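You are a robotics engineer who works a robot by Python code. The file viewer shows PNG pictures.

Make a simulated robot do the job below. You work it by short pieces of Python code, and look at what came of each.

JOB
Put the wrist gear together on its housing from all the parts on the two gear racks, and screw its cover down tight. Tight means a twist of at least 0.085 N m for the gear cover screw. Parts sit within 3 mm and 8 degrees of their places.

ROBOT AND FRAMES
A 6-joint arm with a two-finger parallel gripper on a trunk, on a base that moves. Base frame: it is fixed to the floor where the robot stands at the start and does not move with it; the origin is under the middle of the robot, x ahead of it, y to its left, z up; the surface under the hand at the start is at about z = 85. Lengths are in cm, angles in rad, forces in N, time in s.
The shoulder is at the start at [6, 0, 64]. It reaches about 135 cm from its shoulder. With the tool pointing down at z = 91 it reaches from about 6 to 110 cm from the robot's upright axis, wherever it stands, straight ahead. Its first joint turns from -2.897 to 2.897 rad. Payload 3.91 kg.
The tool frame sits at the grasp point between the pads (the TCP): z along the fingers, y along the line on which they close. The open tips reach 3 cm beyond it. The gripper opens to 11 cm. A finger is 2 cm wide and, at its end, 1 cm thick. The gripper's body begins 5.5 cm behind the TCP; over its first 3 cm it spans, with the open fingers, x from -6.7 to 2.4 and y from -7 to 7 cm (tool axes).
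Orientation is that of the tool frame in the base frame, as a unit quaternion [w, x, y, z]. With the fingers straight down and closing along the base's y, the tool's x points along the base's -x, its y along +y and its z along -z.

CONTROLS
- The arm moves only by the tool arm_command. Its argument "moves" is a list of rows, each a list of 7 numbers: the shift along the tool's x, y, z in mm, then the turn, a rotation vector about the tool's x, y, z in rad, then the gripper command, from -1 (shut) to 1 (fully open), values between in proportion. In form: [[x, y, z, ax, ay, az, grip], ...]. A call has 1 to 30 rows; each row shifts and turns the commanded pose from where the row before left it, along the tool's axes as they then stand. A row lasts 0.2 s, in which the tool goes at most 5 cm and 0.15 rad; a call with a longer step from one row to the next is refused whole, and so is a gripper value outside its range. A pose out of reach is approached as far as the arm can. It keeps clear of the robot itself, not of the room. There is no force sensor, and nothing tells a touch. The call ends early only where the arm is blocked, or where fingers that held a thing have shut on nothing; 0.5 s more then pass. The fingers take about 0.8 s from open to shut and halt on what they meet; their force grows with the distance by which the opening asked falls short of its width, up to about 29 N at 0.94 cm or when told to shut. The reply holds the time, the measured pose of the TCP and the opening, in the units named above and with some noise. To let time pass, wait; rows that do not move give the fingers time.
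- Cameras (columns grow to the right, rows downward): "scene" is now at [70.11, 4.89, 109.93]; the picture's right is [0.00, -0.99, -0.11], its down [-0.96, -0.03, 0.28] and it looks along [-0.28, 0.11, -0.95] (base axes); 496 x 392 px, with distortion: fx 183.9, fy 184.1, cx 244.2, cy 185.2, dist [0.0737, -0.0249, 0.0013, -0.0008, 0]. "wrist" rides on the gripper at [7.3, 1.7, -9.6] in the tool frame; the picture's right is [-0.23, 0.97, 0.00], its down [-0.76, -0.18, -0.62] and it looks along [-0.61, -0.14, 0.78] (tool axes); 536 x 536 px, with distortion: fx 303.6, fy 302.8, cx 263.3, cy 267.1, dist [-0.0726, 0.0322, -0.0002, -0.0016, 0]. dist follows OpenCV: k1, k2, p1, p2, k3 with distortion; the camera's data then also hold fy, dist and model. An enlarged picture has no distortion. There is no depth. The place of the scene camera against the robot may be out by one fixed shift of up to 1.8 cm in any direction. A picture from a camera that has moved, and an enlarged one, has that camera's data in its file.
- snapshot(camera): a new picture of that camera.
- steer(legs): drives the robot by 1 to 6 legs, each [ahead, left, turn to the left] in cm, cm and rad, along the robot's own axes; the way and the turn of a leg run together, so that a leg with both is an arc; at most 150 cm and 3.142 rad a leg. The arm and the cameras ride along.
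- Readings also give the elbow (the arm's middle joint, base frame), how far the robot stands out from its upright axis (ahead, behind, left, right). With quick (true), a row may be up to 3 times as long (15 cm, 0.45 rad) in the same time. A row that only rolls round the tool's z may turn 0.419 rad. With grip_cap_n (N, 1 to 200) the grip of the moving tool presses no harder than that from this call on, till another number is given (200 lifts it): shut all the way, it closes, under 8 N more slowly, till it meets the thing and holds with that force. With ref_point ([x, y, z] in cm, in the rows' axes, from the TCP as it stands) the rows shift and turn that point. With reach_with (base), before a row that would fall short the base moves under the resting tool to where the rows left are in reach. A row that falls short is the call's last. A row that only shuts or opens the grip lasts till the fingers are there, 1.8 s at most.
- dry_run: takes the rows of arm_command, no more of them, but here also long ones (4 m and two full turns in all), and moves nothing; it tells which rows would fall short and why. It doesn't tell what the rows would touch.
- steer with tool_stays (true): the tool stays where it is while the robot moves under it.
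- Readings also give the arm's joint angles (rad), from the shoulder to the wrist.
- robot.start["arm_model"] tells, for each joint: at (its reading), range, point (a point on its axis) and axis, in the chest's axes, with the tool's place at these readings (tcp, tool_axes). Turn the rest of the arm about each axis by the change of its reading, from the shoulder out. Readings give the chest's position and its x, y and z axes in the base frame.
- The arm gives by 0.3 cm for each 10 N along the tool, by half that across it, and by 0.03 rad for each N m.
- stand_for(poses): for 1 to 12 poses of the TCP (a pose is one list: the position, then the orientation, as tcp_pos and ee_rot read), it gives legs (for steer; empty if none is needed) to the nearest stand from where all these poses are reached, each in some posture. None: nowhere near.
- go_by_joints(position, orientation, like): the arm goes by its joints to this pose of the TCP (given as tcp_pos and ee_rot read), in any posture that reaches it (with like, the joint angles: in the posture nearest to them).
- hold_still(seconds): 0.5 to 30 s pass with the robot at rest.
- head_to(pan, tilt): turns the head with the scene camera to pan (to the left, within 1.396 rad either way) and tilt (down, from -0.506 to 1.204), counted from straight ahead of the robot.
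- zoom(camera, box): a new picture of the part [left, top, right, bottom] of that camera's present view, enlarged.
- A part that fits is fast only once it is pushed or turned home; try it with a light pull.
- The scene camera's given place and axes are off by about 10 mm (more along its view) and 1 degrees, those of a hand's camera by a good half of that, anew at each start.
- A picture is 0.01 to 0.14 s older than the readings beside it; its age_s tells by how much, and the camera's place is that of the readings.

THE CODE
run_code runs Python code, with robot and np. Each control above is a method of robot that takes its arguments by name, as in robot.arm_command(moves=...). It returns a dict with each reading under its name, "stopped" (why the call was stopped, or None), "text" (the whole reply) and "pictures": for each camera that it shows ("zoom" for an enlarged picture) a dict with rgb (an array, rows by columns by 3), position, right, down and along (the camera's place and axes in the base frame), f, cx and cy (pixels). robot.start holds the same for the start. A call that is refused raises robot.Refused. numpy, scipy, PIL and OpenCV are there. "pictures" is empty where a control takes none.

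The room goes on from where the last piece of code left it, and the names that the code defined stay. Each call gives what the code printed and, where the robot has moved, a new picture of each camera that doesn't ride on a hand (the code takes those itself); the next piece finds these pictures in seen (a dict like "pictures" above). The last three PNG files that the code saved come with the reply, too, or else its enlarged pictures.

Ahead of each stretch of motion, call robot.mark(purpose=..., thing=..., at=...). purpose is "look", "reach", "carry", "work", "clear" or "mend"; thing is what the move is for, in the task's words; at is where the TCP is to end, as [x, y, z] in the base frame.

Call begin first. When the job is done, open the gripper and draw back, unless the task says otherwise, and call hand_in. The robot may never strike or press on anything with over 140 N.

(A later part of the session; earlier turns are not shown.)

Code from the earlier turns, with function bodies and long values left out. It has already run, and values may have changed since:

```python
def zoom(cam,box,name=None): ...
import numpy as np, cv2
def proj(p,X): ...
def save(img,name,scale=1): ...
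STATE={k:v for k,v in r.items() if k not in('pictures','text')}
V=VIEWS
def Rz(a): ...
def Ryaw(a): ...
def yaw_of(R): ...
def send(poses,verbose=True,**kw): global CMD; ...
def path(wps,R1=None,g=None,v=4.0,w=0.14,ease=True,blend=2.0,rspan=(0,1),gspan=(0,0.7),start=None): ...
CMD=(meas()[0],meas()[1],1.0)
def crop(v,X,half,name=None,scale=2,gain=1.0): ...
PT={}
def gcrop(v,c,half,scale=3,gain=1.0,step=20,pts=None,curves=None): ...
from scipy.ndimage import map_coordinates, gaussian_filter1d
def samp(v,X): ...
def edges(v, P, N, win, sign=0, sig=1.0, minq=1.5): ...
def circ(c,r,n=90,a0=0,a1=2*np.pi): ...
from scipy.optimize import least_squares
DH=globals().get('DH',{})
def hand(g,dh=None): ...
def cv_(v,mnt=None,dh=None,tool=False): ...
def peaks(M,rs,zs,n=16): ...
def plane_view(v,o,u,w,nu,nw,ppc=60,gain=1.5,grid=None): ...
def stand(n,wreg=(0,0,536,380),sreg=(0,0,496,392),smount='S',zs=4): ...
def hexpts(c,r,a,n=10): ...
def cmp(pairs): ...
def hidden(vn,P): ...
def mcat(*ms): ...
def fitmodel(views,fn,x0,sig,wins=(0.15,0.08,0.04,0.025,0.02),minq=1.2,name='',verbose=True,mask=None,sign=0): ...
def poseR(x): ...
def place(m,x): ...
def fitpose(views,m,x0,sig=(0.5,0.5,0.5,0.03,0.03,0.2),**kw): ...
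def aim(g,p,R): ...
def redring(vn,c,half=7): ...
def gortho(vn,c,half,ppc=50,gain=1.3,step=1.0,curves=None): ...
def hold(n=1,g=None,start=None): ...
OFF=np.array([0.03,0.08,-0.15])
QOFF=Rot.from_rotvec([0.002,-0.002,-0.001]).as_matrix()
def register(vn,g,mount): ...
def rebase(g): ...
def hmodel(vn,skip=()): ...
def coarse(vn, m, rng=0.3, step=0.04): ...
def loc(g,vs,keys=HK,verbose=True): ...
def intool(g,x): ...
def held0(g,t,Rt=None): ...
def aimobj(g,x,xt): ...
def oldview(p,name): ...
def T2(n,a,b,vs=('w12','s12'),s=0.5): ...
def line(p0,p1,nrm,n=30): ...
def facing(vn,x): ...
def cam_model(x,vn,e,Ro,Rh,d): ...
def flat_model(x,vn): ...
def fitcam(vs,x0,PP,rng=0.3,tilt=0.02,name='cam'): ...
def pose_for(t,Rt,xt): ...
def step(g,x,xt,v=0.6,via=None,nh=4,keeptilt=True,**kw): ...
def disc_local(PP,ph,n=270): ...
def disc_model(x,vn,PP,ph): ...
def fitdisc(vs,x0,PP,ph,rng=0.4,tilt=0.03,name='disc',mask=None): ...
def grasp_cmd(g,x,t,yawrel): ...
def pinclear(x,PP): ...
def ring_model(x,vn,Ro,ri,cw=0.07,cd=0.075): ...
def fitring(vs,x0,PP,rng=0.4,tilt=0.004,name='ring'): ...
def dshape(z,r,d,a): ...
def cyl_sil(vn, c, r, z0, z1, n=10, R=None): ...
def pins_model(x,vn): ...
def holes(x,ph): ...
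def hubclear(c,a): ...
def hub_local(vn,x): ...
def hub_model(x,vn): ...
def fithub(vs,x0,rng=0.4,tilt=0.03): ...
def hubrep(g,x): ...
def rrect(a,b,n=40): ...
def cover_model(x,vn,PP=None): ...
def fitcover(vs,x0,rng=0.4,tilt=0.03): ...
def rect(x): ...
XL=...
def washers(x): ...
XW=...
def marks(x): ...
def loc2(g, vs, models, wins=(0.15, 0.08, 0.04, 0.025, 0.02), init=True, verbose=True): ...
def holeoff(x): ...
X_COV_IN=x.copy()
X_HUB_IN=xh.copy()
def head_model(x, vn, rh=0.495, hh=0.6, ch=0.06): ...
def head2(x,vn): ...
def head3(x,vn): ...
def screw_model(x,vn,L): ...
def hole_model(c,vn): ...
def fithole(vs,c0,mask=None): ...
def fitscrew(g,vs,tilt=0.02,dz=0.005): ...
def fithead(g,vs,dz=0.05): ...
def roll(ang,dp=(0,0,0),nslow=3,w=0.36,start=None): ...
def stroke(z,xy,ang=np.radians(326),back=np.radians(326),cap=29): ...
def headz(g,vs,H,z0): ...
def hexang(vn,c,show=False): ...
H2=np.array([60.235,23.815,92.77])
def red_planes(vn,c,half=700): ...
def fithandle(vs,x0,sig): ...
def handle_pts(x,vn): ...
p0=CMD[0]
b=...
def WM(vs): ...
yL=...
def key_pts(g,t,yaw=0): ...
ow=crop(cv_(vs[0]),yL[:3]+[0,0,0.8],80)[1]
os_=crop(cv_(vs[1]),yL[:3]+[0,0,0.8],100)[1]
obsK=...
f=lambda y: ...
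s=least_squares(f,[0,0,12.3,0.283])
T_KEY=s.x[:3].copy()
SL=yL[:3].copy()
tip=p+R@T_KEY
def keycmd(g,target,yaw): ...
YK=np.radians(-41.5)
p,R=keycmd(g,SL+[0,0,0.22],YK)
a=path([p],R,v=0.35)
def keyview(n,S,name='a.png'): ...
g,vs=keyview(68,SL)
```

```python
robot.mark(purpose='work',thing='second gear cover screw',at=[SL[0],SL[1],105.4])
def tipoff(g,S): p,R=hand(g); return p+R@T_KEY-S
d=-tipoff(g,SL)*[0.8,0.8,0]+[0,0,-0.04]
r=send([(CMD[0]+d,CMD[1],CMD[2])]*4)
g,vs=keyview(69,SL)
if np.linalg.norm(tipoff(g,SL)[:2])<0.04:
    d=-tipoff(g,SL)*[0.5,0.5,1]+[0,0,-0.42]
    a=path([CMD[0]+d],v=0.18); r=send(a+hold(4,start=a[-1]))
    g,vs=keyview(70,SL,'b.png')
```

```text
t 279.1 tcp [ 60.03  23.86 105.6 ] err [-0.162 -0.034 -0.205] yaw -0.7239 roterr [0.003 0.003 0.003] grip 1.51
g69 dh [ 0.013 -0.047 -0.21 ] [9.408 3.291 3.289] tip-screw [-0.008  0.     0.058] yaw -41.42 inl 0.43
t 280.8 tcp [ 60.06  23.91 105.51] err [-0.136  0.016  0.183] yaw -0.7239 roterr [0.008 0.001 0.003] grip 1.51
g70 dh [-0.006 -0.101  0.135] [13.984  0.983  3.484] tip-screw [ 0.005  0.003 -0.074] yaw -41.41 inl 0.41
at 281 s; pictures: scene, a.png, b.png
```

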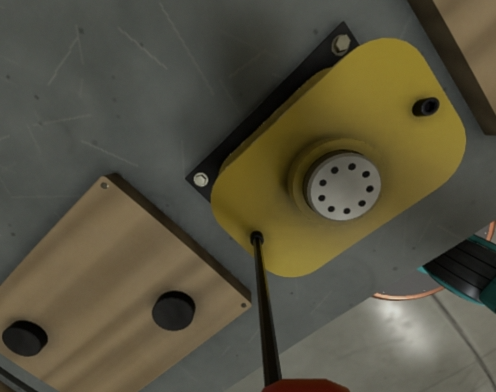

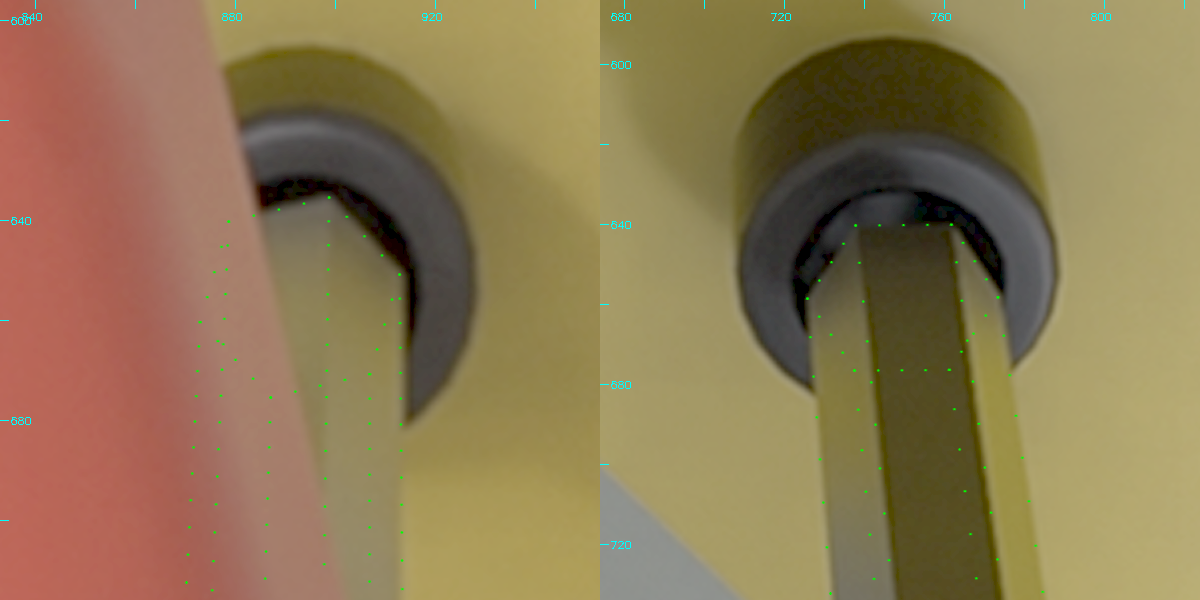

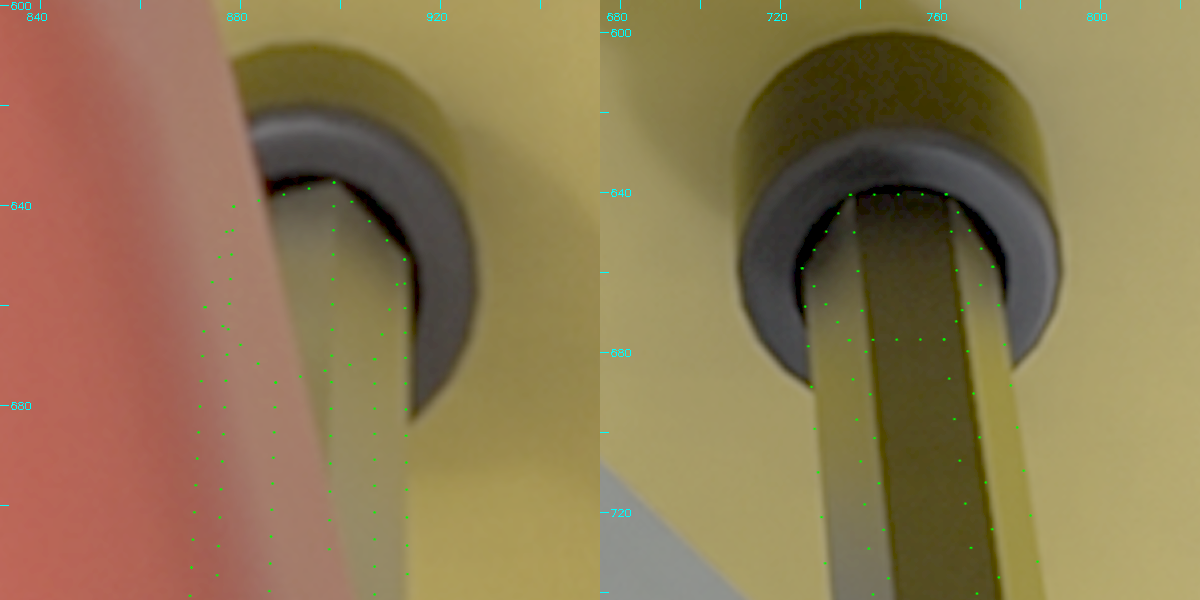

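```python
def turn(deg,n,dp=(0,0,0),nh=4,**kw):
    p,R,g0=CMD; a=[(p+np.array(dp)*min(1,(i+1)/2),R@Rz(np.radians(deg)*(i+1)/n),g0) for i in range(n)]
    return send(a+hold(nh,start=a[-1]),**kw)
r=turn(5,5,[0,0.04,0.03])
g,vs=keyview(71,SL)
```

```text
t 282.7 tcp [ 60.12  24.02 105.61] err [-0.076  0.086  0.253] yaw -0.8119 roterr [0.003 0.003 0.003] grip 1.51
g71 dh [ 0.049 -0.07   0.105] [8.054 5.886 3.054] tip-screw [ 0.001  0.    -0.075] yaw -46.43 inl 0.40
at 283 s; pictures: scene, a.png
```

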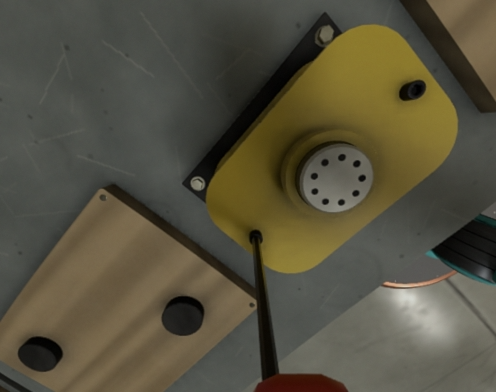

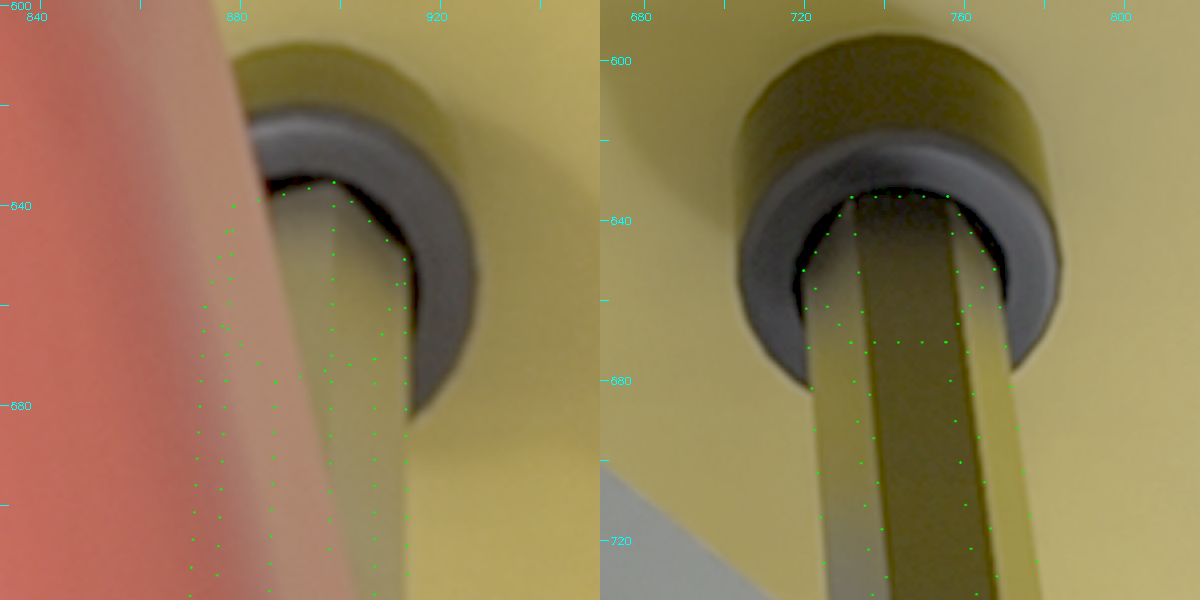

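```python
def handle_yaw(vn):
    # angle of the handle's long edges in the tool frame, from the wrist picture
    v=cv_(vn,tool=True); out=[]
    for yy,z,xs in [(-0.62,0.85,np.linspace(1.6,3.4,20)),(0.80,2.1,np.linspace(1.4,3.4,20))]:
        t=np.arange(-0.5,0.5,0.004); X=np.stack(np.broadcast_arrays(xs[:,None],yy+t[None,:],z),-1); im,_=samp(v,X); m=(im[...,0]>1.9*im[...,1])
        w=m.sum(1)*0.004; e=yy+(0.5-w if yy<0 else w-0.5); k=np.polyfit(xs,e,1); out+=[round(float(np.degrees(k[0])),2),round(float(np.polyval(k,3.0)),3)]
    return out
print([handle_yaw('w%d'%i) for i in (68,70,71)])
for n in range(72,76):
    r=turn(14,5,nh=3,grip_cap_n=15)
    g,vs=keyview(n,SL); hy=handle_yaw(vs[0]); print(hy)
    if tipoff(g,SL)[2]<-0.15 or STATE['grip_width']>1.62 or DH[g][5]>0.012 or abs(hy[1]-handle_yaw('w71')[1])>0.05: break
```

```text
[[-0.36, -0.671, 0.68, 0.718], [-0.36, -0.67, 0.62, 0.721], [-0.26, -0.669, 0.36, 0.713]]
t 284.4 tcp [ 60.14  23.96 105.46] err [-0.056  0.026  0.103] yaw -1.0544 roterr [0.006 0.002 0.004] grip 1.49
g72 dh [-0.017 -0.117  0.083] [11.317  0.824  2.42 ] tip-screw [-0.001 -0.008 -0.097] yaw -60.47 inl 0.35
[-0.05, -0.669, 0.46, 0.716]
t 286.1 tcp [ 60.09  23.87 105.31] err [-0.106 -0.064 -0.047] yaw -1.3014 roterr [ 0.008 -0.001  0.002] grip 1.49
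g73 dh [-0.021 -0.142 -0.154] [12.839 -0.578  2.81 ] tip-screw [ 0.015 -0.015 -0.333] yaw -74.45 inl 0.25
[0.16, -0.668, 1.19, 0.732]
at 286 s; pictures: scene, a.png
```

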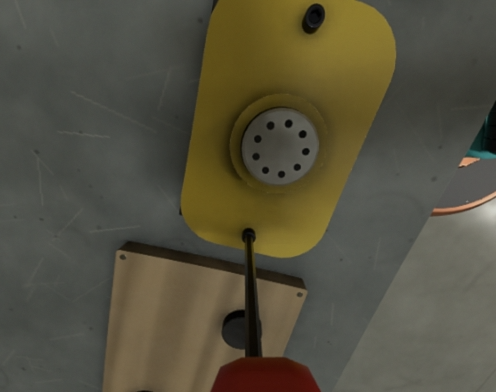

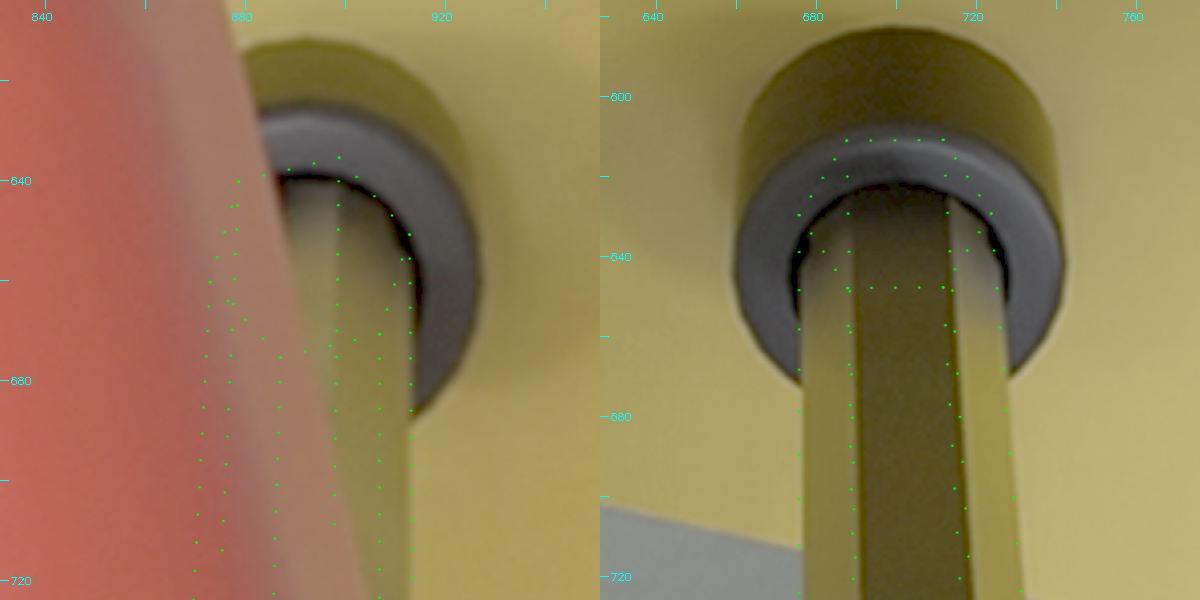

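```python
def tighten(n0,S,steps,deg=8,hy0=-0.669,w0=1.49):
    for n in range(n0,n0+steps):
        r=turn(deg,max(2,int(np.ceil(deg/7.5))),nh=3,grip_cap_n=15)
        g,vs=keyview(n,S); hy=handle_yaw(vs[0]); print('handle',hy,'turn in jaws %.1f deg'%np.degrees((hy[1]-hy0)/3.0))
        if r['stopped'] or STATE['grip_width']>w0+0.06 or abs(hy[1]-hy0)>0.1: break
    return n,g,vs
n,g,vs=tighten(74,SL,6)
save(gcrop(cv_(vs[0]),hand(g)[0]+hand(g)[1]@[2.2,0,1],380,1.0,1.3,100),'b.png')
```

```text
t 287.2 tcp [ 60.14  23.92 105.31] err [-0.056 -0.014 -0.047] yaw -1.4363 roterr [0.003 0.    0.006] grip 1.49
g74 dh [ 0.064 -0.109 -0.138] [10.906  6.11   2.82 ] tip-screw [ 0.019 -0.008 -0.318] yaw -82.44 inl 0.22
handle [0.28, -0.668, 0.44, 0.719] turn in jaws 0.0 deg
t 288.3 tcp [ 60.11  23.89 105.28] err [-0.086 -0.044 -0.077] yaw -1.5736 roterr [0.003 0.003 0.009] grip 1.55
g75 dh [ 0.074 -0.118 -0.146] [10.217  3.475  9.101] tip-screw [ 0.062 -0.026 -0.325] yaw -90.08 inl 0.23
handle [-0.6, -0.704, -0.35, 0.675] turn in jaws -0.7 deg
t 289.4 tcp [ 60.08  23.9  105.28] err [-0.116 -0.034 -0.077] yaw -1.7109 roterr [0.001 0.002 0.011] grip 1.56
g76 dh [ 0.023 -0.117 -0.141] [ 9.021  2.272 12.019] tip-screw [ 0.027 -0.04  -0.32 ] yaw -97.92 inl 0.27
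handle [-1.09, -0.715, -0.61, 0.663] turn in jaws -0.9 deg
at 289 s; pictures: scene, a.png, b.png
```

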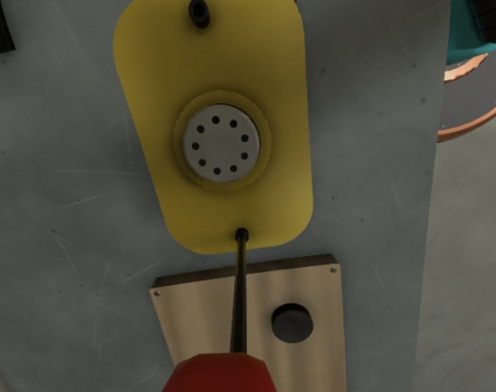

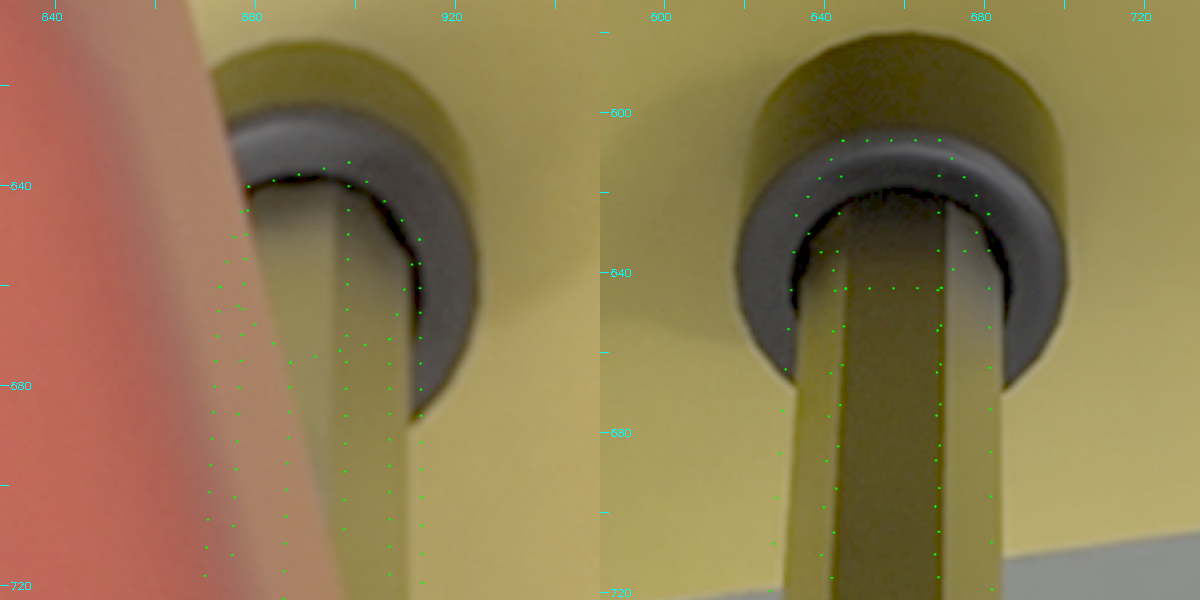

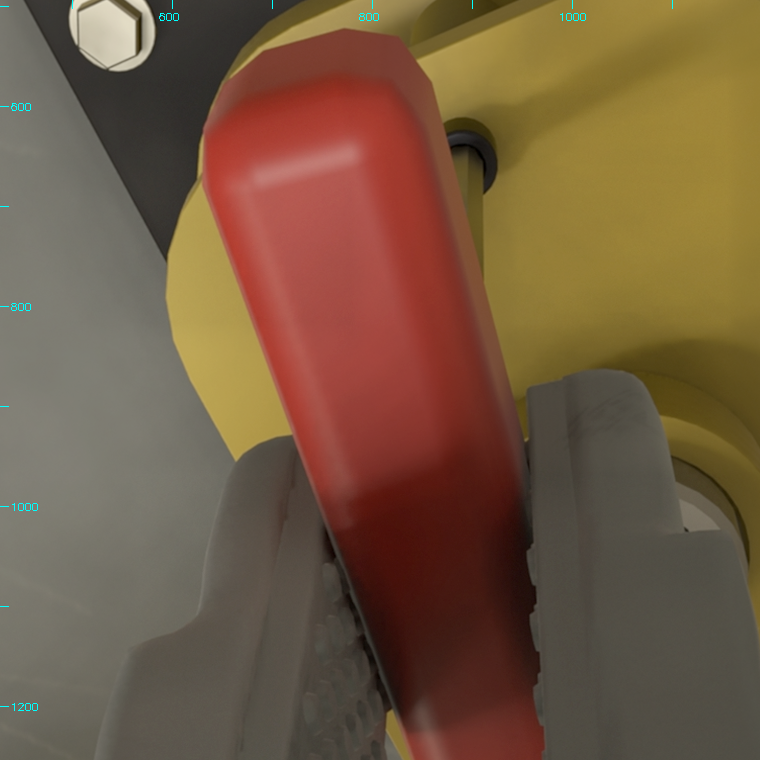

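```python
def top_model(x,vn):
    return mcat(head2(x,vn),place(circ([0,0,0],0.325,40),x))
for nm,c,vv in [('L',SL,['s67','w67']),('R',[60.365,11.082,93.43],['w67','w58','w59','w56']),('R',[60.365,11.082,93.43],['w67'])]:
    y=fitmodel(vv,top_model,np.r_[c,0,0,0],[.1,.1,.2,.001,.001,.001] if len(vv)>1 else [.003,.003,.2,.001,.001,.001],wins=(0.04,0.03,0.02),name=nm,minq=0.4)
z=zoom('scene',[170,0,235,50],'a.png'); z=zoom('wrist',[100,40,330,270],'b.png')
```

```text
L [60.1972, 23.7967, 93.3958, 0.0, 0.0002, -0.0] sd [0.0016, 0.0017, 0.0036, 0.001, 0.001, 0.001] inl {'s67': '124/140', 'w67': '54/100'}
R [60.3769, 11.0995, 93.4368, 0.0, 0.0, 0.0] sd [0.0023, 0.0062, 0.0071, 0.001, 0.001, 0.001] inl {'w67': '56/67', 'w58': '12/100', 'w59': '11/15'}
R [60.3681, 11.0826, 93.4161, 0.0, -0.0001, -0.0] sd [0.0028, 0.003, 0.0056, 0.001, 0.001, 0.001] inl {'w67': '30/67'}
at 289 s; pictures: a.png, b.png
```

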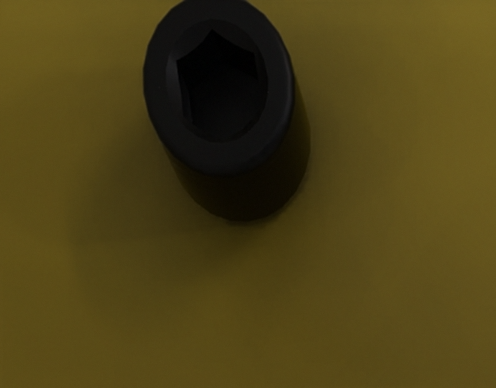

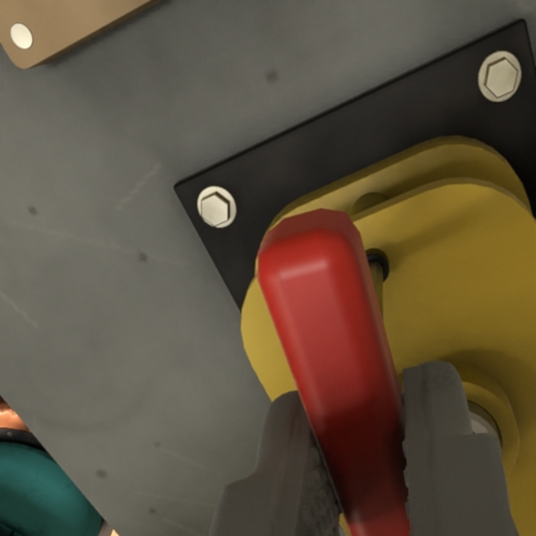

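```python
SR=np.array([60.368,11.085,93.425])
r=turn(-6,2,nh=1,grip_cap_n=15,verbose=False)
robot.mark(purpose='carry',thing='T-handle hex key',at=[SR[0],SR[1],105.9])
p0=CMD[0]; p=SR+[0,0,12.286+0.6]+OFF+[-0.03,-0.03,0.15]; print(np.degrees(yaw_of(CMD[1])))
a=path([p0+[0,0,1.2]],v=0.6,ease=False); b=path([[p0[0],p0[1],109.0],[p[0],p[1],109.0],p],QOFF@Ryaw(np.radians(86)),v=2.0,blend=1.0,rspan=(0,0.95),start=a[-1])
r=send(a+b+hold(4,start=b[-1]),grip_cap_n=29)
g,vs=stand(77,(90,0,536,300),(100,0,430,330),zs=6); loc2(g,vs[:1],WM(vs)); loc2(g,vs,WM(vs),init=False,wins=(0.08,0.04,0.025,0.02))
yR=fitmodel(vs,top_model,np.r_[SR,0,0,0],[.1,.1,.02,.001,.001,.001],wins=(0.06,0.04,0.03,0.02),name='screw R',minq=0.4); print(tipoff(g,yR[:3]))
print('hex R',hexang(vs[1],yR[:3]),'hex L',hexang(vs[1],SL))
save(np.hstack([gcrop(cv_(vn),yR[:3]+[0,0,0.4],h,400/h,2.2,20,curves=[key_pts(g,T_KEY),head2(yR,vn)[0]]) for vn,h in [(vs[0],80),(vs[1],100)]]),'a.png')
save(gcrop(cv_(vs[1]),SL,80,4,2.5),'b.png')
print(crop(cv_(vs[0]),yR[:3]+[0,0,0.4],80)[1],crop(cv_(vs[1]),yR[:3]+[0,0,0.4],100)[1])
```

```text
-92.66327757363946
t 298.1 tcp [ 60.21  10.98 106.34] err [-0.158 -0.155  0.029] yaw 1.4945 roterr [ 0.001  0.002 -0.006] grip 1.51
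world [-0.0296, -0.036, 0.1459, 0.0002, -0.0045, 0.0061] sd [0.0053, 0.0071, 0.0058, 0.0004, 0.0003, 0.0002] inl {'w77': '226/553'}
g77 dh [ 0.009  0.056 -0.146] [-0.22   4.541 -6.07 ]
world [0.0022, 0.065, 0.0022, -0.0031, 0.0, 0.0004] sd [0.0031, 0.003, 0.0027, 0.0002, 0.0002, 0.0002] inl {'w77': '195/553', 's77': '399/968'}
g77 dh [ 0.007 -0.009 -0.148] [ 2.835  4.501 -6.454]
screw R [60.3761, 11.0833, 93.4341, -0.0001, -0.0, -0.0] sd [0.0014, 0.0022, 0.0033, 0.001, 0.001, 0.001] inl {'w77': '47/100', 's77': '121/140'}
[-0.096 -0.007  0.592]
hex R (np.float64(28.892386360844203), 30, 4.05) hex L (np.float64(29.654522607247387), 30, 3.12)
(807, 732) (753, 1432)
at 298 s; pictures: scene, a.png, b.png
```

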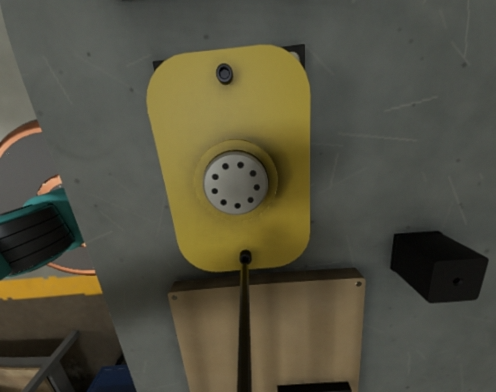

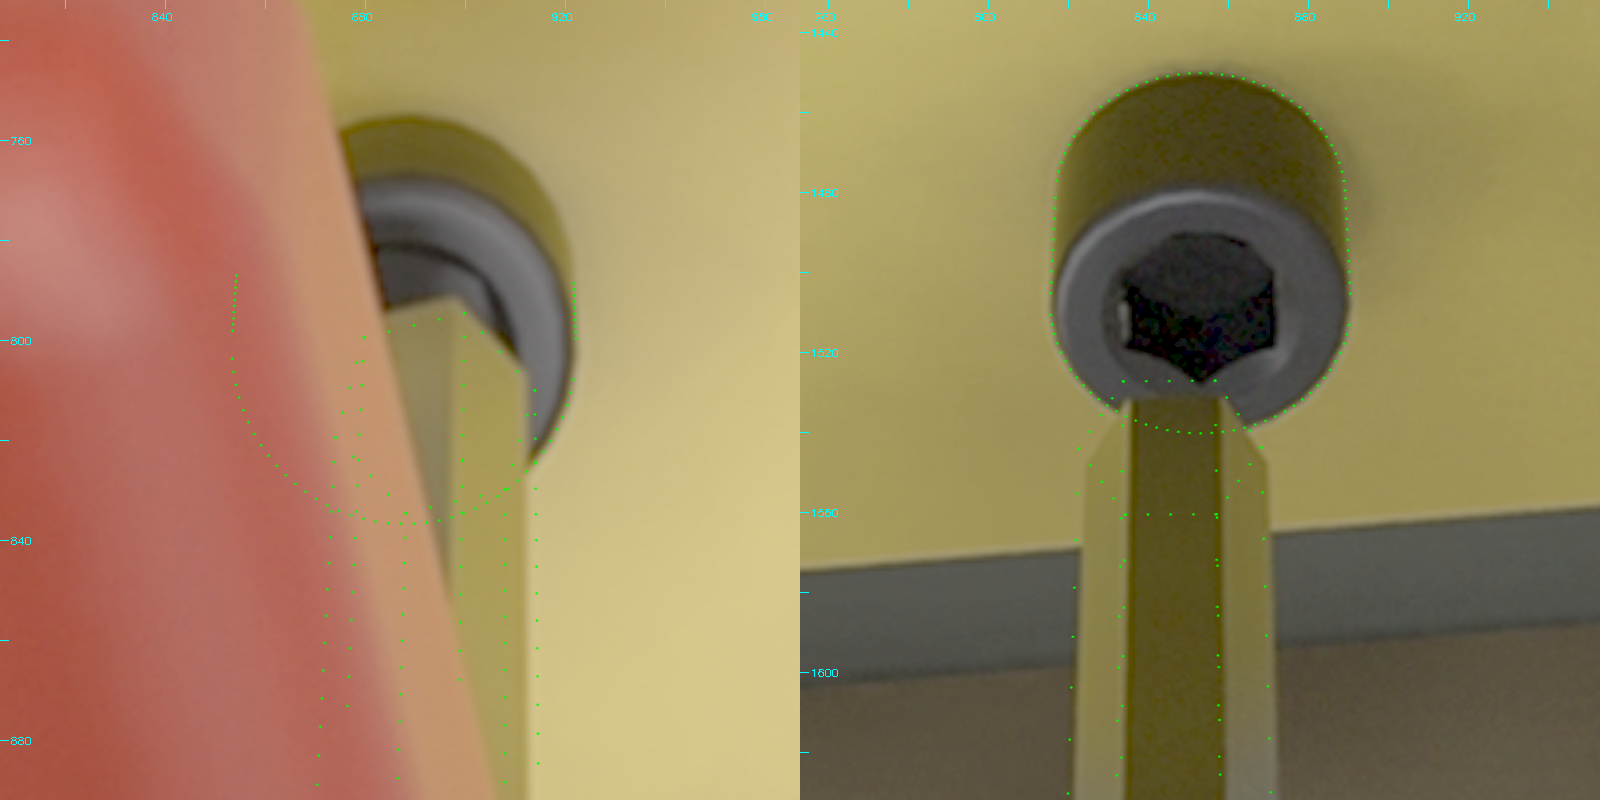

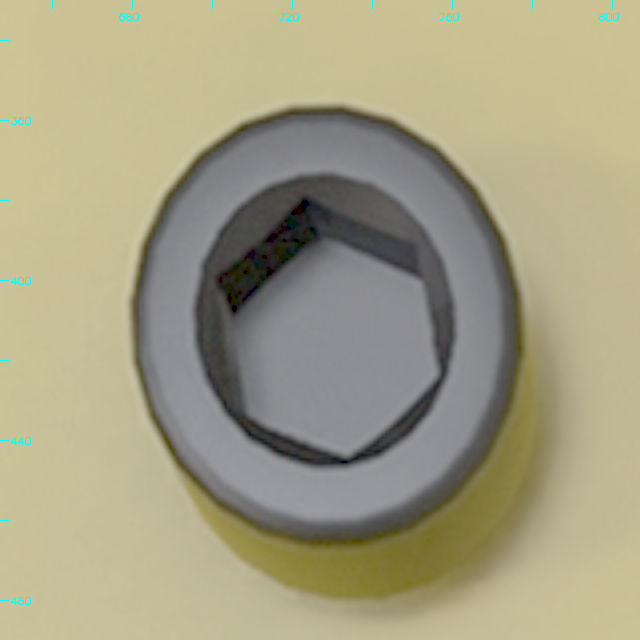

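```python
ow=np.array([807,732]); os_=np.array([753,1432])
obsK=[(vs[1],150,os_+np.array([1128-800,399])/4),(vs[1],210,os_+np.array([1222-800,398])/4),(vs[1],90,os_+np.array([1086-800,465])/4),(vs[1],270,os_+np.array([1268-800,464])/4),(vs[0],30,ow+np.array([457,296])/5),(vs[0],90,ow+np.array([527,374])/5)]
p,R=hand(g)
s=least_squares(f,[0,0,12.3,0.283]); print(s.x,s.fun); T_KEY=s.x[:3].copy()
SR=yR[:3].copy(); print(tipoff(g,SR))
def jaw(vn):
    v=cv_(vn,tool=True); out=[]
    for y,sg in [(1.72,1),(-1.72,-1)]:
        P,N=line([0.9,y,1.2],[0.9,y,2.3],[0,sg,0],30); o,q=edges(v,P,N,0.15,0); out.append(np.median((y+sg*o)[q>0]))
    return np.round([out[0],out[1],out[0]-out[1]],3)
for i in (68,71,73,74,75,76,77): print(i,jaw('w%d'%i),handle_yaw('w%d'%i))
p,R=keycmd(g,SR+[0,0,0.14],np.radians(88))
a=path([p],R,v=0.3); r=send(a+hold(4,start=a[-1]))
g,vs=keyview(78,SR)
```

```text
[ 0.057 -0.008 12.27   0.285] [ 0.086 -0.258 -0.279 -0.167 -0.691  0.199 -0.151  0.137 -0.69   0.093 -0.448  0.068]
[-0.082 -0.06   0.608]
68 [ 1.856 -1.829  3.685] [-0.36, -0.671, 0.68, 0.718]
71 [ 1.855 -1.829  3.684] [-0.26, -0.669, 0.36, 0.713]
73 [ 1.81  -1.838  3.648] [0.16, -0.668, 1.19, 0.732]
74 [ 1.81  -1.835  3.645] [0.28, -0.668, 0.44, 0.719]
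75 [ 1.851 -1.848  3.699] [-0.6, -0.704, -0.35, 0.675]
76 [ 1.852 -1.828  3.68 ] [-1.09, -0.715, -0.61, 0.663]
77 [ 1.838 -1.817  3.655] [-0.32, -0.653, 0.56, 0.714]
t 299.6 tcp [ 60.41  11.17 105.71] err [ 0.017 -0.06  -0.133] yaw 1.5397 roterr [ 0.001  0.004 -0.002] grip 1.51
g78 dh [ 0.053  0.051 -0.205] [ 3.64   4.34  -3.255] tip-screw [0.048 0.07  0.083] yaw 88.18 inl 0.39
at 300 s; pictures: scene, a.png
```

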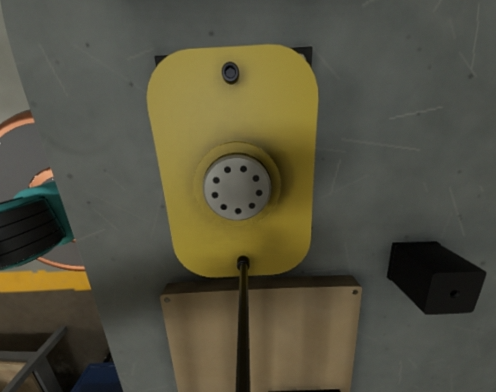

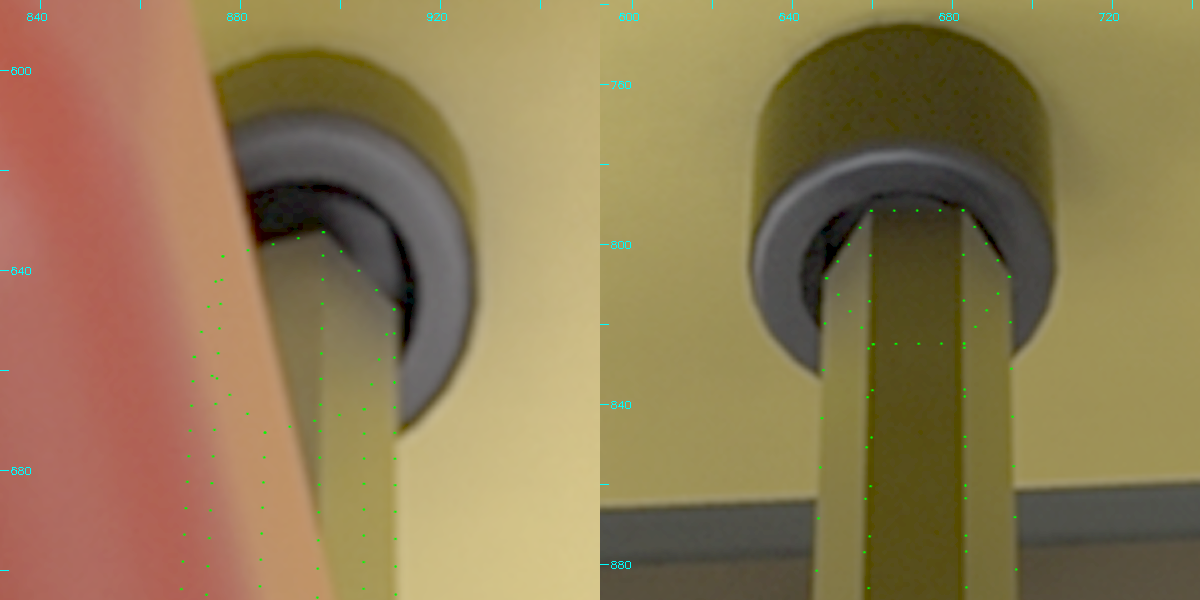

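```python
robot.mark(purpose='work',thing='first gear cover screw',at=[SR[0],SR[1],105.4])
d=-tipoff(g,SR)*[0.7,0.7,0]
r=send([(CMD[0]+d,CMD[1],CMD[2])]*4)
g,vs=keyview(79,SR)
if np.linalg.norm(tipoff(g,SR)[:2])<0.045:
    d=-tipoff(g,SR)*[0.5,0.5,1]+[0,0,-0.40]
    a=path([CMD[0]+d],v=0.18); r=send(a+hold(4,start=a[-1]))
    g,vs=keyview(80,SR,'b.png'); print(handle_yaw(vs[0]),jaw(vs[0]))
```

```text
t 300.5 tcp [ 60.45  11.14 105.82] err [ 0.091 -0.041 -0.023] yaw 1.5397 roterr [ 0.001  0.004 -0.002] grip 1.51
g79 dh [ 0.091 -0.007 -0.185] [ 4.05   4.203 -3.445] tip-screw [ 0.054 -0.032  0.104] yaw 88.17 inl 0.36
at 301 s; pictures: scene, a.png
```

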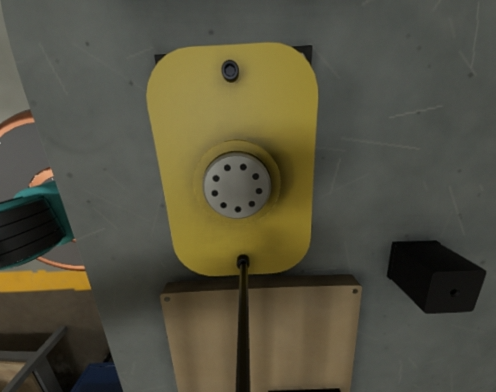

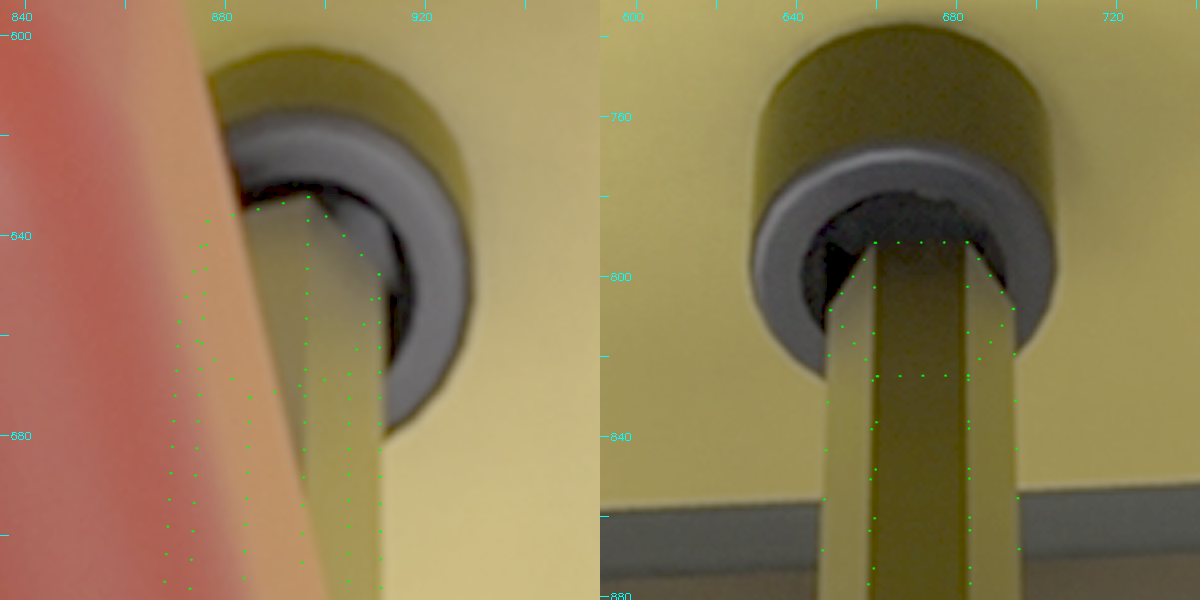

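```python
r=send([(CMD[0]+[-0.055,0.015,-0.05],CMD[1],CMD[2])]*4)
g,vs=keyview(80,SR)
if np.linalg.norm(tipoff(g,SR)[:2])<0.055:
    d=-tipoff(g,SR)*[0.5,0.5,1]+[0,0,-0.40]
    a=path([CMD[0]+d],v=0.18); r=send(a+hold(4,start=a[-1]))
    g,vs=keyview(81,SR,'b.png'); print(handle_yaw(vs[0]),jaw(vs[0]))
```

```text
t 301.4 tcp [ 60.3   11.17 105.67] err [-0.004 -0.026 -0.123] yaw 1.5397 roterr [ 0.001  0.004 -0.002] grip 1.51
g80 dh [ 0.049  0.018 -0.169] [ 3.949  4.192 -3.309] tip-screw [-0.043  0.007  0.07 ] yaw 88.18 inl 0.36
t 303.1 tcp [ 60.24  11.14 105.38] err [-0.085 -0.052  0.057] yaw 1.5397 roterr [ 0.002 -0.003 -0.002] grip 1.51
g81 dh [-0.016 -0.001 -0.063] [ 5.372 -1.212 -3.095] tip-screw [-0.02   0.002 -0.294] yaw 88.19 inl 0.38
[-0.32, -0.649, 0.86, 0.72] [ 1.838 -1.816  3.654]
at 303 s; pictures: scene, a.png, b.png
```

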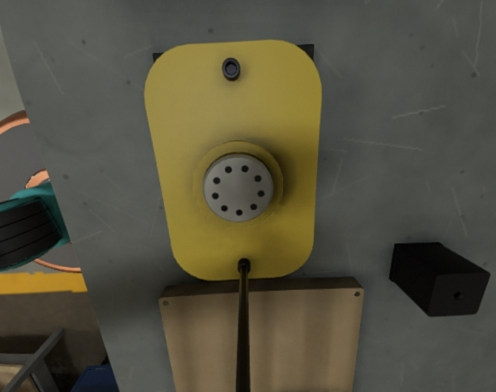

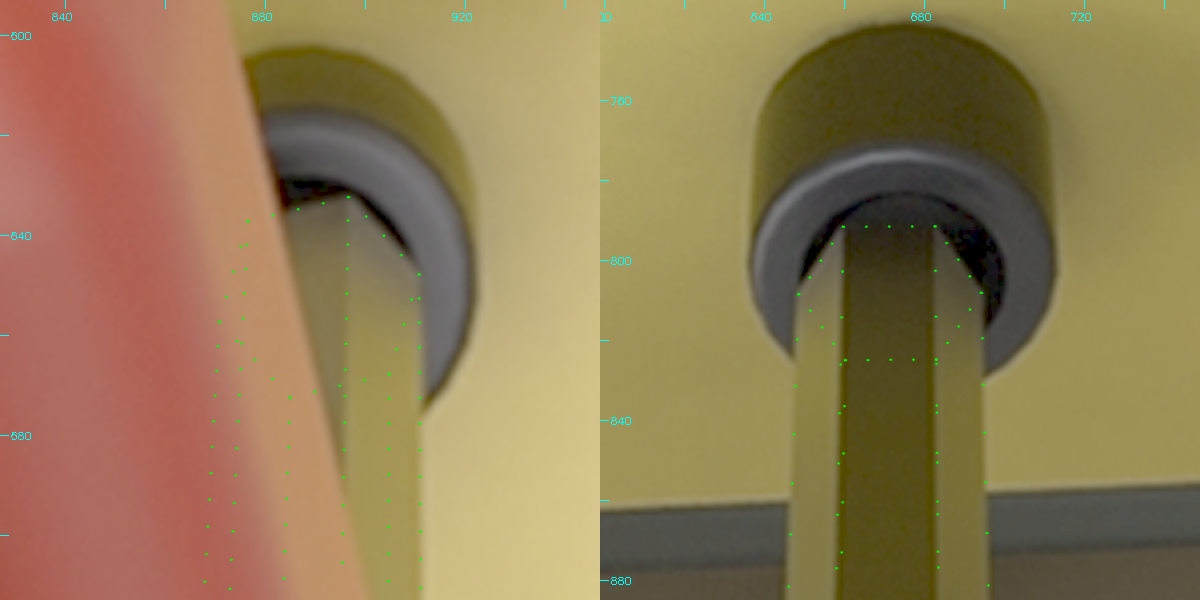

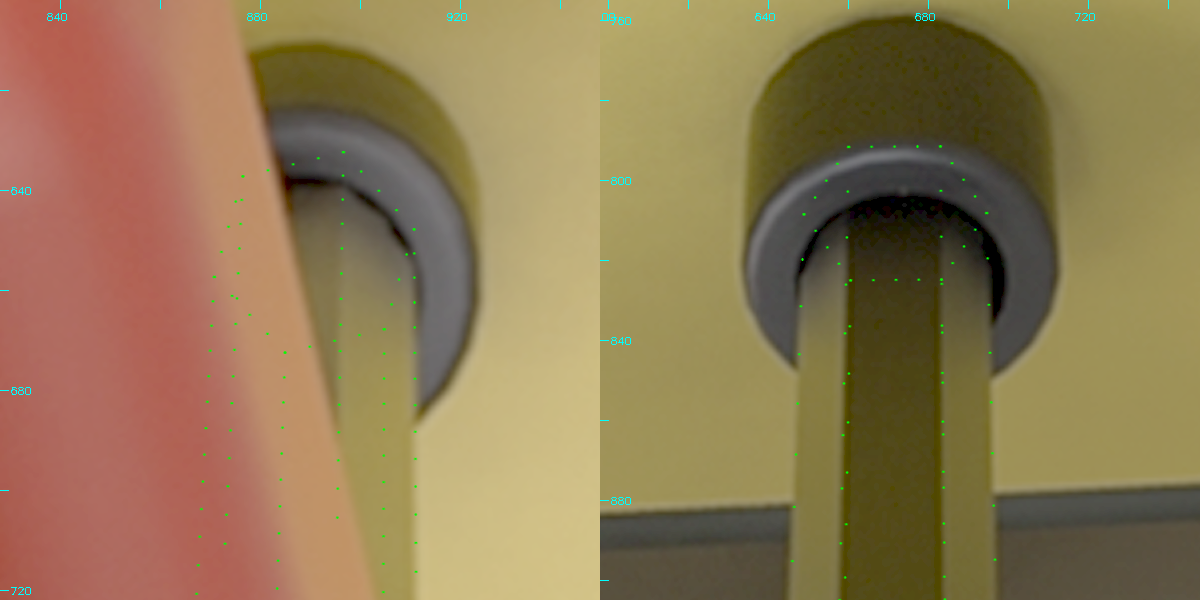

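```python
r=turn(98,13,[0.02,-0.02,-0.03],nh=3,grip_cap_n=15)
g,vs=keyview(82,SR); hy=handle_yaw(vs[0]); print(hy,jaw(vs[0])); hy0=hy[1]; n=82
while n<92 and abs(hy[1]-hy0)<0.025 and abs(hy[1]+0.655)<0.04:
    n+=1; r=turn(14,2,nh=3)
    g,vs=keyview(n,SR); hy=handle_yaw(vs[0]); print(hy,jaw(vs[0]))
```

```text
t 306.4 tcp [ 60.31  11.13 105.3 ] err [-0.035 -0.042  0.007] yaw -0.1703 roterr [-0.006 -0.003 -0.001] grip 1.52
g82 dh [ 0.049  0.027 -0.105] [ 1.295  1.281 -3.99 ] tip-screw [-0.03   0.018 -0.366] yaw -9.86 inl 0.40
[-0.45, -0.657, 0.27, 0.71] [ 1.784 -1.836  3.62 ]
t 307.5 tcp [ 60.26  11.1  105.3 ] err [-0.085 -0.072  0.007] yaw -0.4172 roterr [-0.001 -0.003 -0.004] grip 1.53
g83 dh [-0.005 -0.002 -0.11 ] [ 3.229 -2.013 -4.996] tip-screw [-0.041  0.027 -0.372] yaw -23.92 inl 0.37
[-0.49, -0.664, 0.04, 0.712] [ 1.754 -1.835  3.589]
t 308.6 tcp [ 60.26  11.1  105.29] err [-0.085 -0.072 -0.003] yaw -0.6555 roterr [-0.002 -0.003  0.002] grip 1.54
g84 dh [ 0.003 -0.014 -0.113] [ 3.615 -0.63  -0.666] tip-screw [-0.045  0.033 -0.374] yaw -37.67 inl 0.37
[-0.32, -0.675, 0.08, 0.713] [ 1.771 -1.834  3.604]
t 309.7 tcp [ 60.29  11.23 105.29] err [-0.055  0.058 -0.003] yaw -0.9023 roterr [-0.002 -0.003 -0.   ] grip 1.54
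g85 dh [-0.019 -0.029 -0.11 ] [ 4.582 -2.044 -2.553] tip-screw [-0.041  0.041 -0.372] yaw -51.78 inl 0.33
[-0.17, -0.68, 0.09, 0.713] [ 1.84  -1.833  3.673]
t 310.8 tcp [ 60.27  11.25 105.28] err [-0.075  0.078 -0.013] yaw -1.1433 roterr [-0.004 -0.005  0.003] grip 1.54
g86 dh [-0.055 -0.015 -0.086] [ 3.56  -4.702  1.266] tip-screw [-0.034  0.051 -0.347] yaw -65.56 inl 0.29
[0.02, -0.679, 0.21, 0.716] [ 1.807 -1.842  3.649]
t 311.9 tcp [ 60.32  11.23 105.28] err [-0.025  0.058 -0.013] yaw -1.3938 roterr [-0.001  0.001 -0.003] grip 1.54
g87 dh [ 0.01  -0.039 -0.086] [ 5.205  1.595 -3.716] tip-screw [-0.033  0.053 -0.347] yaw -79.84 inl 0.25
[0.14, -0.676, 0.13, 0.722] [ 1.848 -1.843  3.691]
t 313.0 tcp [ 60.33  11.25 105.28] err [-0.015  0.078 -0.013] yaw -1.6358 roterr [-0.001  0.002 -0.001] grip 1.54
g88 dh [ 0.034  0.005 -0.086] [1.619 3.031 0.656] tip-screw [-0.013  0.056 -0.347] yaw -93.59 inl 0.28
[0.01, -0.675, 0.74, 0.734] [ 1.847 -1.843  3.69 ]
t 314.1 tcp [ 60.33  11.13 105.21] err [-0.015 -0.042 -0.083] yaw -1.8790 roterr [-0.005  0.005  0.   ] grip 1.54
g89 dh [ 0.023 -0.015 -0.127] [ 3.329  2.349 -0.873] tip-screw [-0.002  0.056 -0.389] yaw -107.68 inl 0.32
[-0.24, -0.67, 1.59, 0.754] [ 1.849 -1.843  3.692]
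t 315.2 tcp [ 60.32  11.09 105.21] err [-0.025 -0.082 -0.083] yaw -2.1177 roterr [-0.001  0.001  0.006] grip 1.52
g90 dh [ 0.013 -0.037 -0.129] [4.654 0.23  4.841] tip-screw [ 0.028  0.047 -0.39 ] yaw -121.35 inl 0.38
[-1.02, -0.684, 1.18, 0.781] [ 1.852 -1.834  3.687]
at 315 s; pictures: scene, a.png
```

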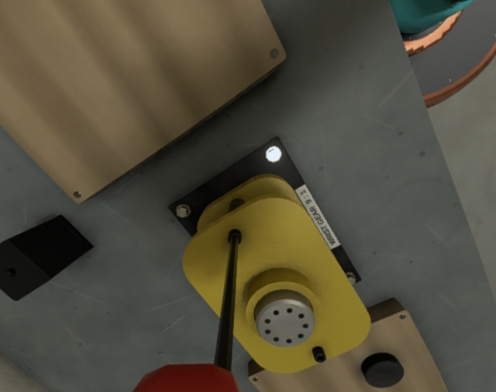

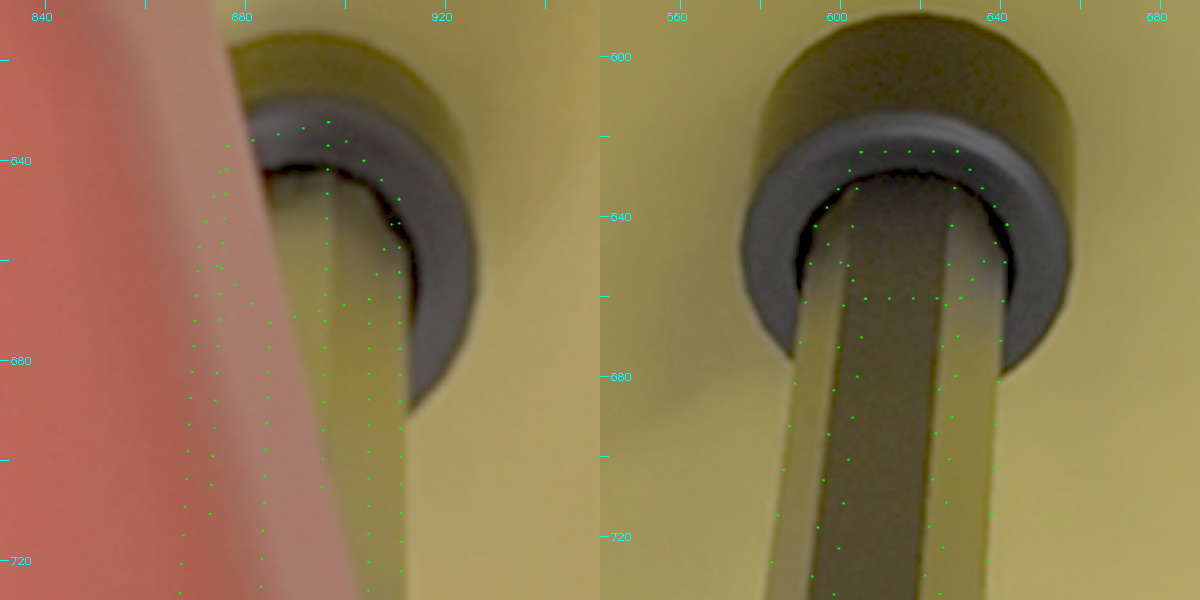

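```python
def handle2(vn):
    v=cv_(vn,tool=True); out=[]
    for yy,z,xs,sg in [(-0.69,0.85,np.linspace(1.6,3.4,30),-1),(0.76,2.1,np.linspace(1.4,3.4,30),1),(-0.69,0.85,np.linspace(-3.4,-2.4,30),-1)]:
        t=np.arange(-0.2,0.2,0.003); X=np.stack(np.broadcast_arrays(xs[:,None],yy+t[None,:],z),-1); im,_=samp(v,X)
        gr=np.linalg.norm(gaussian_filter1d(im,3,axis=1,order=1),axis=2); e=yy+t[gr[:,5:-5].argmax(1)+5]
        s=least_squares(lambda k:k[0]*(xs-xs.mean())+k[1]-e,[0,np.median(e)],loss='cauchy',f_scale=0.005); out+=[s.x[1]]
    return np.round(out+[np.degrees((out[0]-out[2])/5.4)],3)
for i in list(range(68,91)):
    gg='g%d'%i; print(i,'yaw %.1f'%np.degrees(yaw_of(hand(gg)[1])),'lag %.1f'%(DH[gg][5]*1e3),handle2('w%d'%i),V['w%d'%i]['state']['grip_width'])
save(np.hstack([plane_view(cv_(vn,tool=True),[4.5,-2,0.85],[0,1,0],[-1,0,0],4,9,90,grid=0.5) for vn in ['w74','w76','w88','w90']]),'a.png')
```

```text
68 yaw -41.4 lag 3.4 [-0.68   0.817 -0.875  2.068] 1.51
69 yaw -41.4 lag 3.3 [-0.68   0.817 -0.875  2.07 ] 1.51
70 yaw -41.4 lag 3.5 [-0.68   0.818 -0.875  2.074] 1.51
71 yaw -46.4 lag 3.1 [-0.679  0.818 -0.875  2.077] 1.51
72 yaw -60.5 lag 2.4 [-0.678  0.819 -0.875  2.088] 1.49
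73 yaw -74.4 lag 2.8 [-0.676  0.82  -0.875  2.115] 1.49
74 yaw -82.4 lag 2.8 [-0.676  0.82  -0.875  2.116] 1.49
75 yaw -90.1 lag 9.1 [-0.706  0.787 -0.875  1.796] 1.55
76 yaw -97.9 lag 12.0 [-0.716  0.778 -0.875  1.691] 1.56
77 yaw 85.6 lag -6.5 [-0.688  0.809 -0.672 -0.169] 1.51
78 yaw 88.2 lag -3.3 [-0.687  0.811 -0.875  1.996] 1.51
79 yaw 88.2 lag -3.4 [-0.686  0.811 -0.875  2.003] 1.51
80 yaw 88.2 lag -3.3 [-0.686  0.811 -0.875  2.007] 1.51
81 yaw 88.2 lag -3.1 [-0.685  0.812 -0.875  2.015] 1.51
82 yaw -9.9 lag -4.0 [-0.683  0.815 -0.875  2.035] 1.52
83 yaw -23.9 lag -5.0 [-0.682  0.818 -0.875  2.045] 1.53
84 yaw -37.7 lag -0.7 [-0.682  0.819 -0.875  2.044] 1.54
85 yaw -51.8 lag -2.6 [-0.681  0.82  -0.875  2.059] 1.54
86 yaw -65.6 lag 1.3 [-0.681  0.82  -0.875  2.063] 1.54
87 yaw -79.8 lag -3.7 [-0.681  0.821 -0.875  2.057] 1.54
88 yaw -93.6 lag 0.7 [-0.68   0.821 -0.875  2.067] 1.54
89 yaw -107.7 lag -0.9 [-0.679  0.821 -0.875  2.076] 1.54
90 yaw -121.4 lag 4.8 [-0.694  0.803 -0.875  1.922] 1.52
at 315 s; pictures: a.png
```

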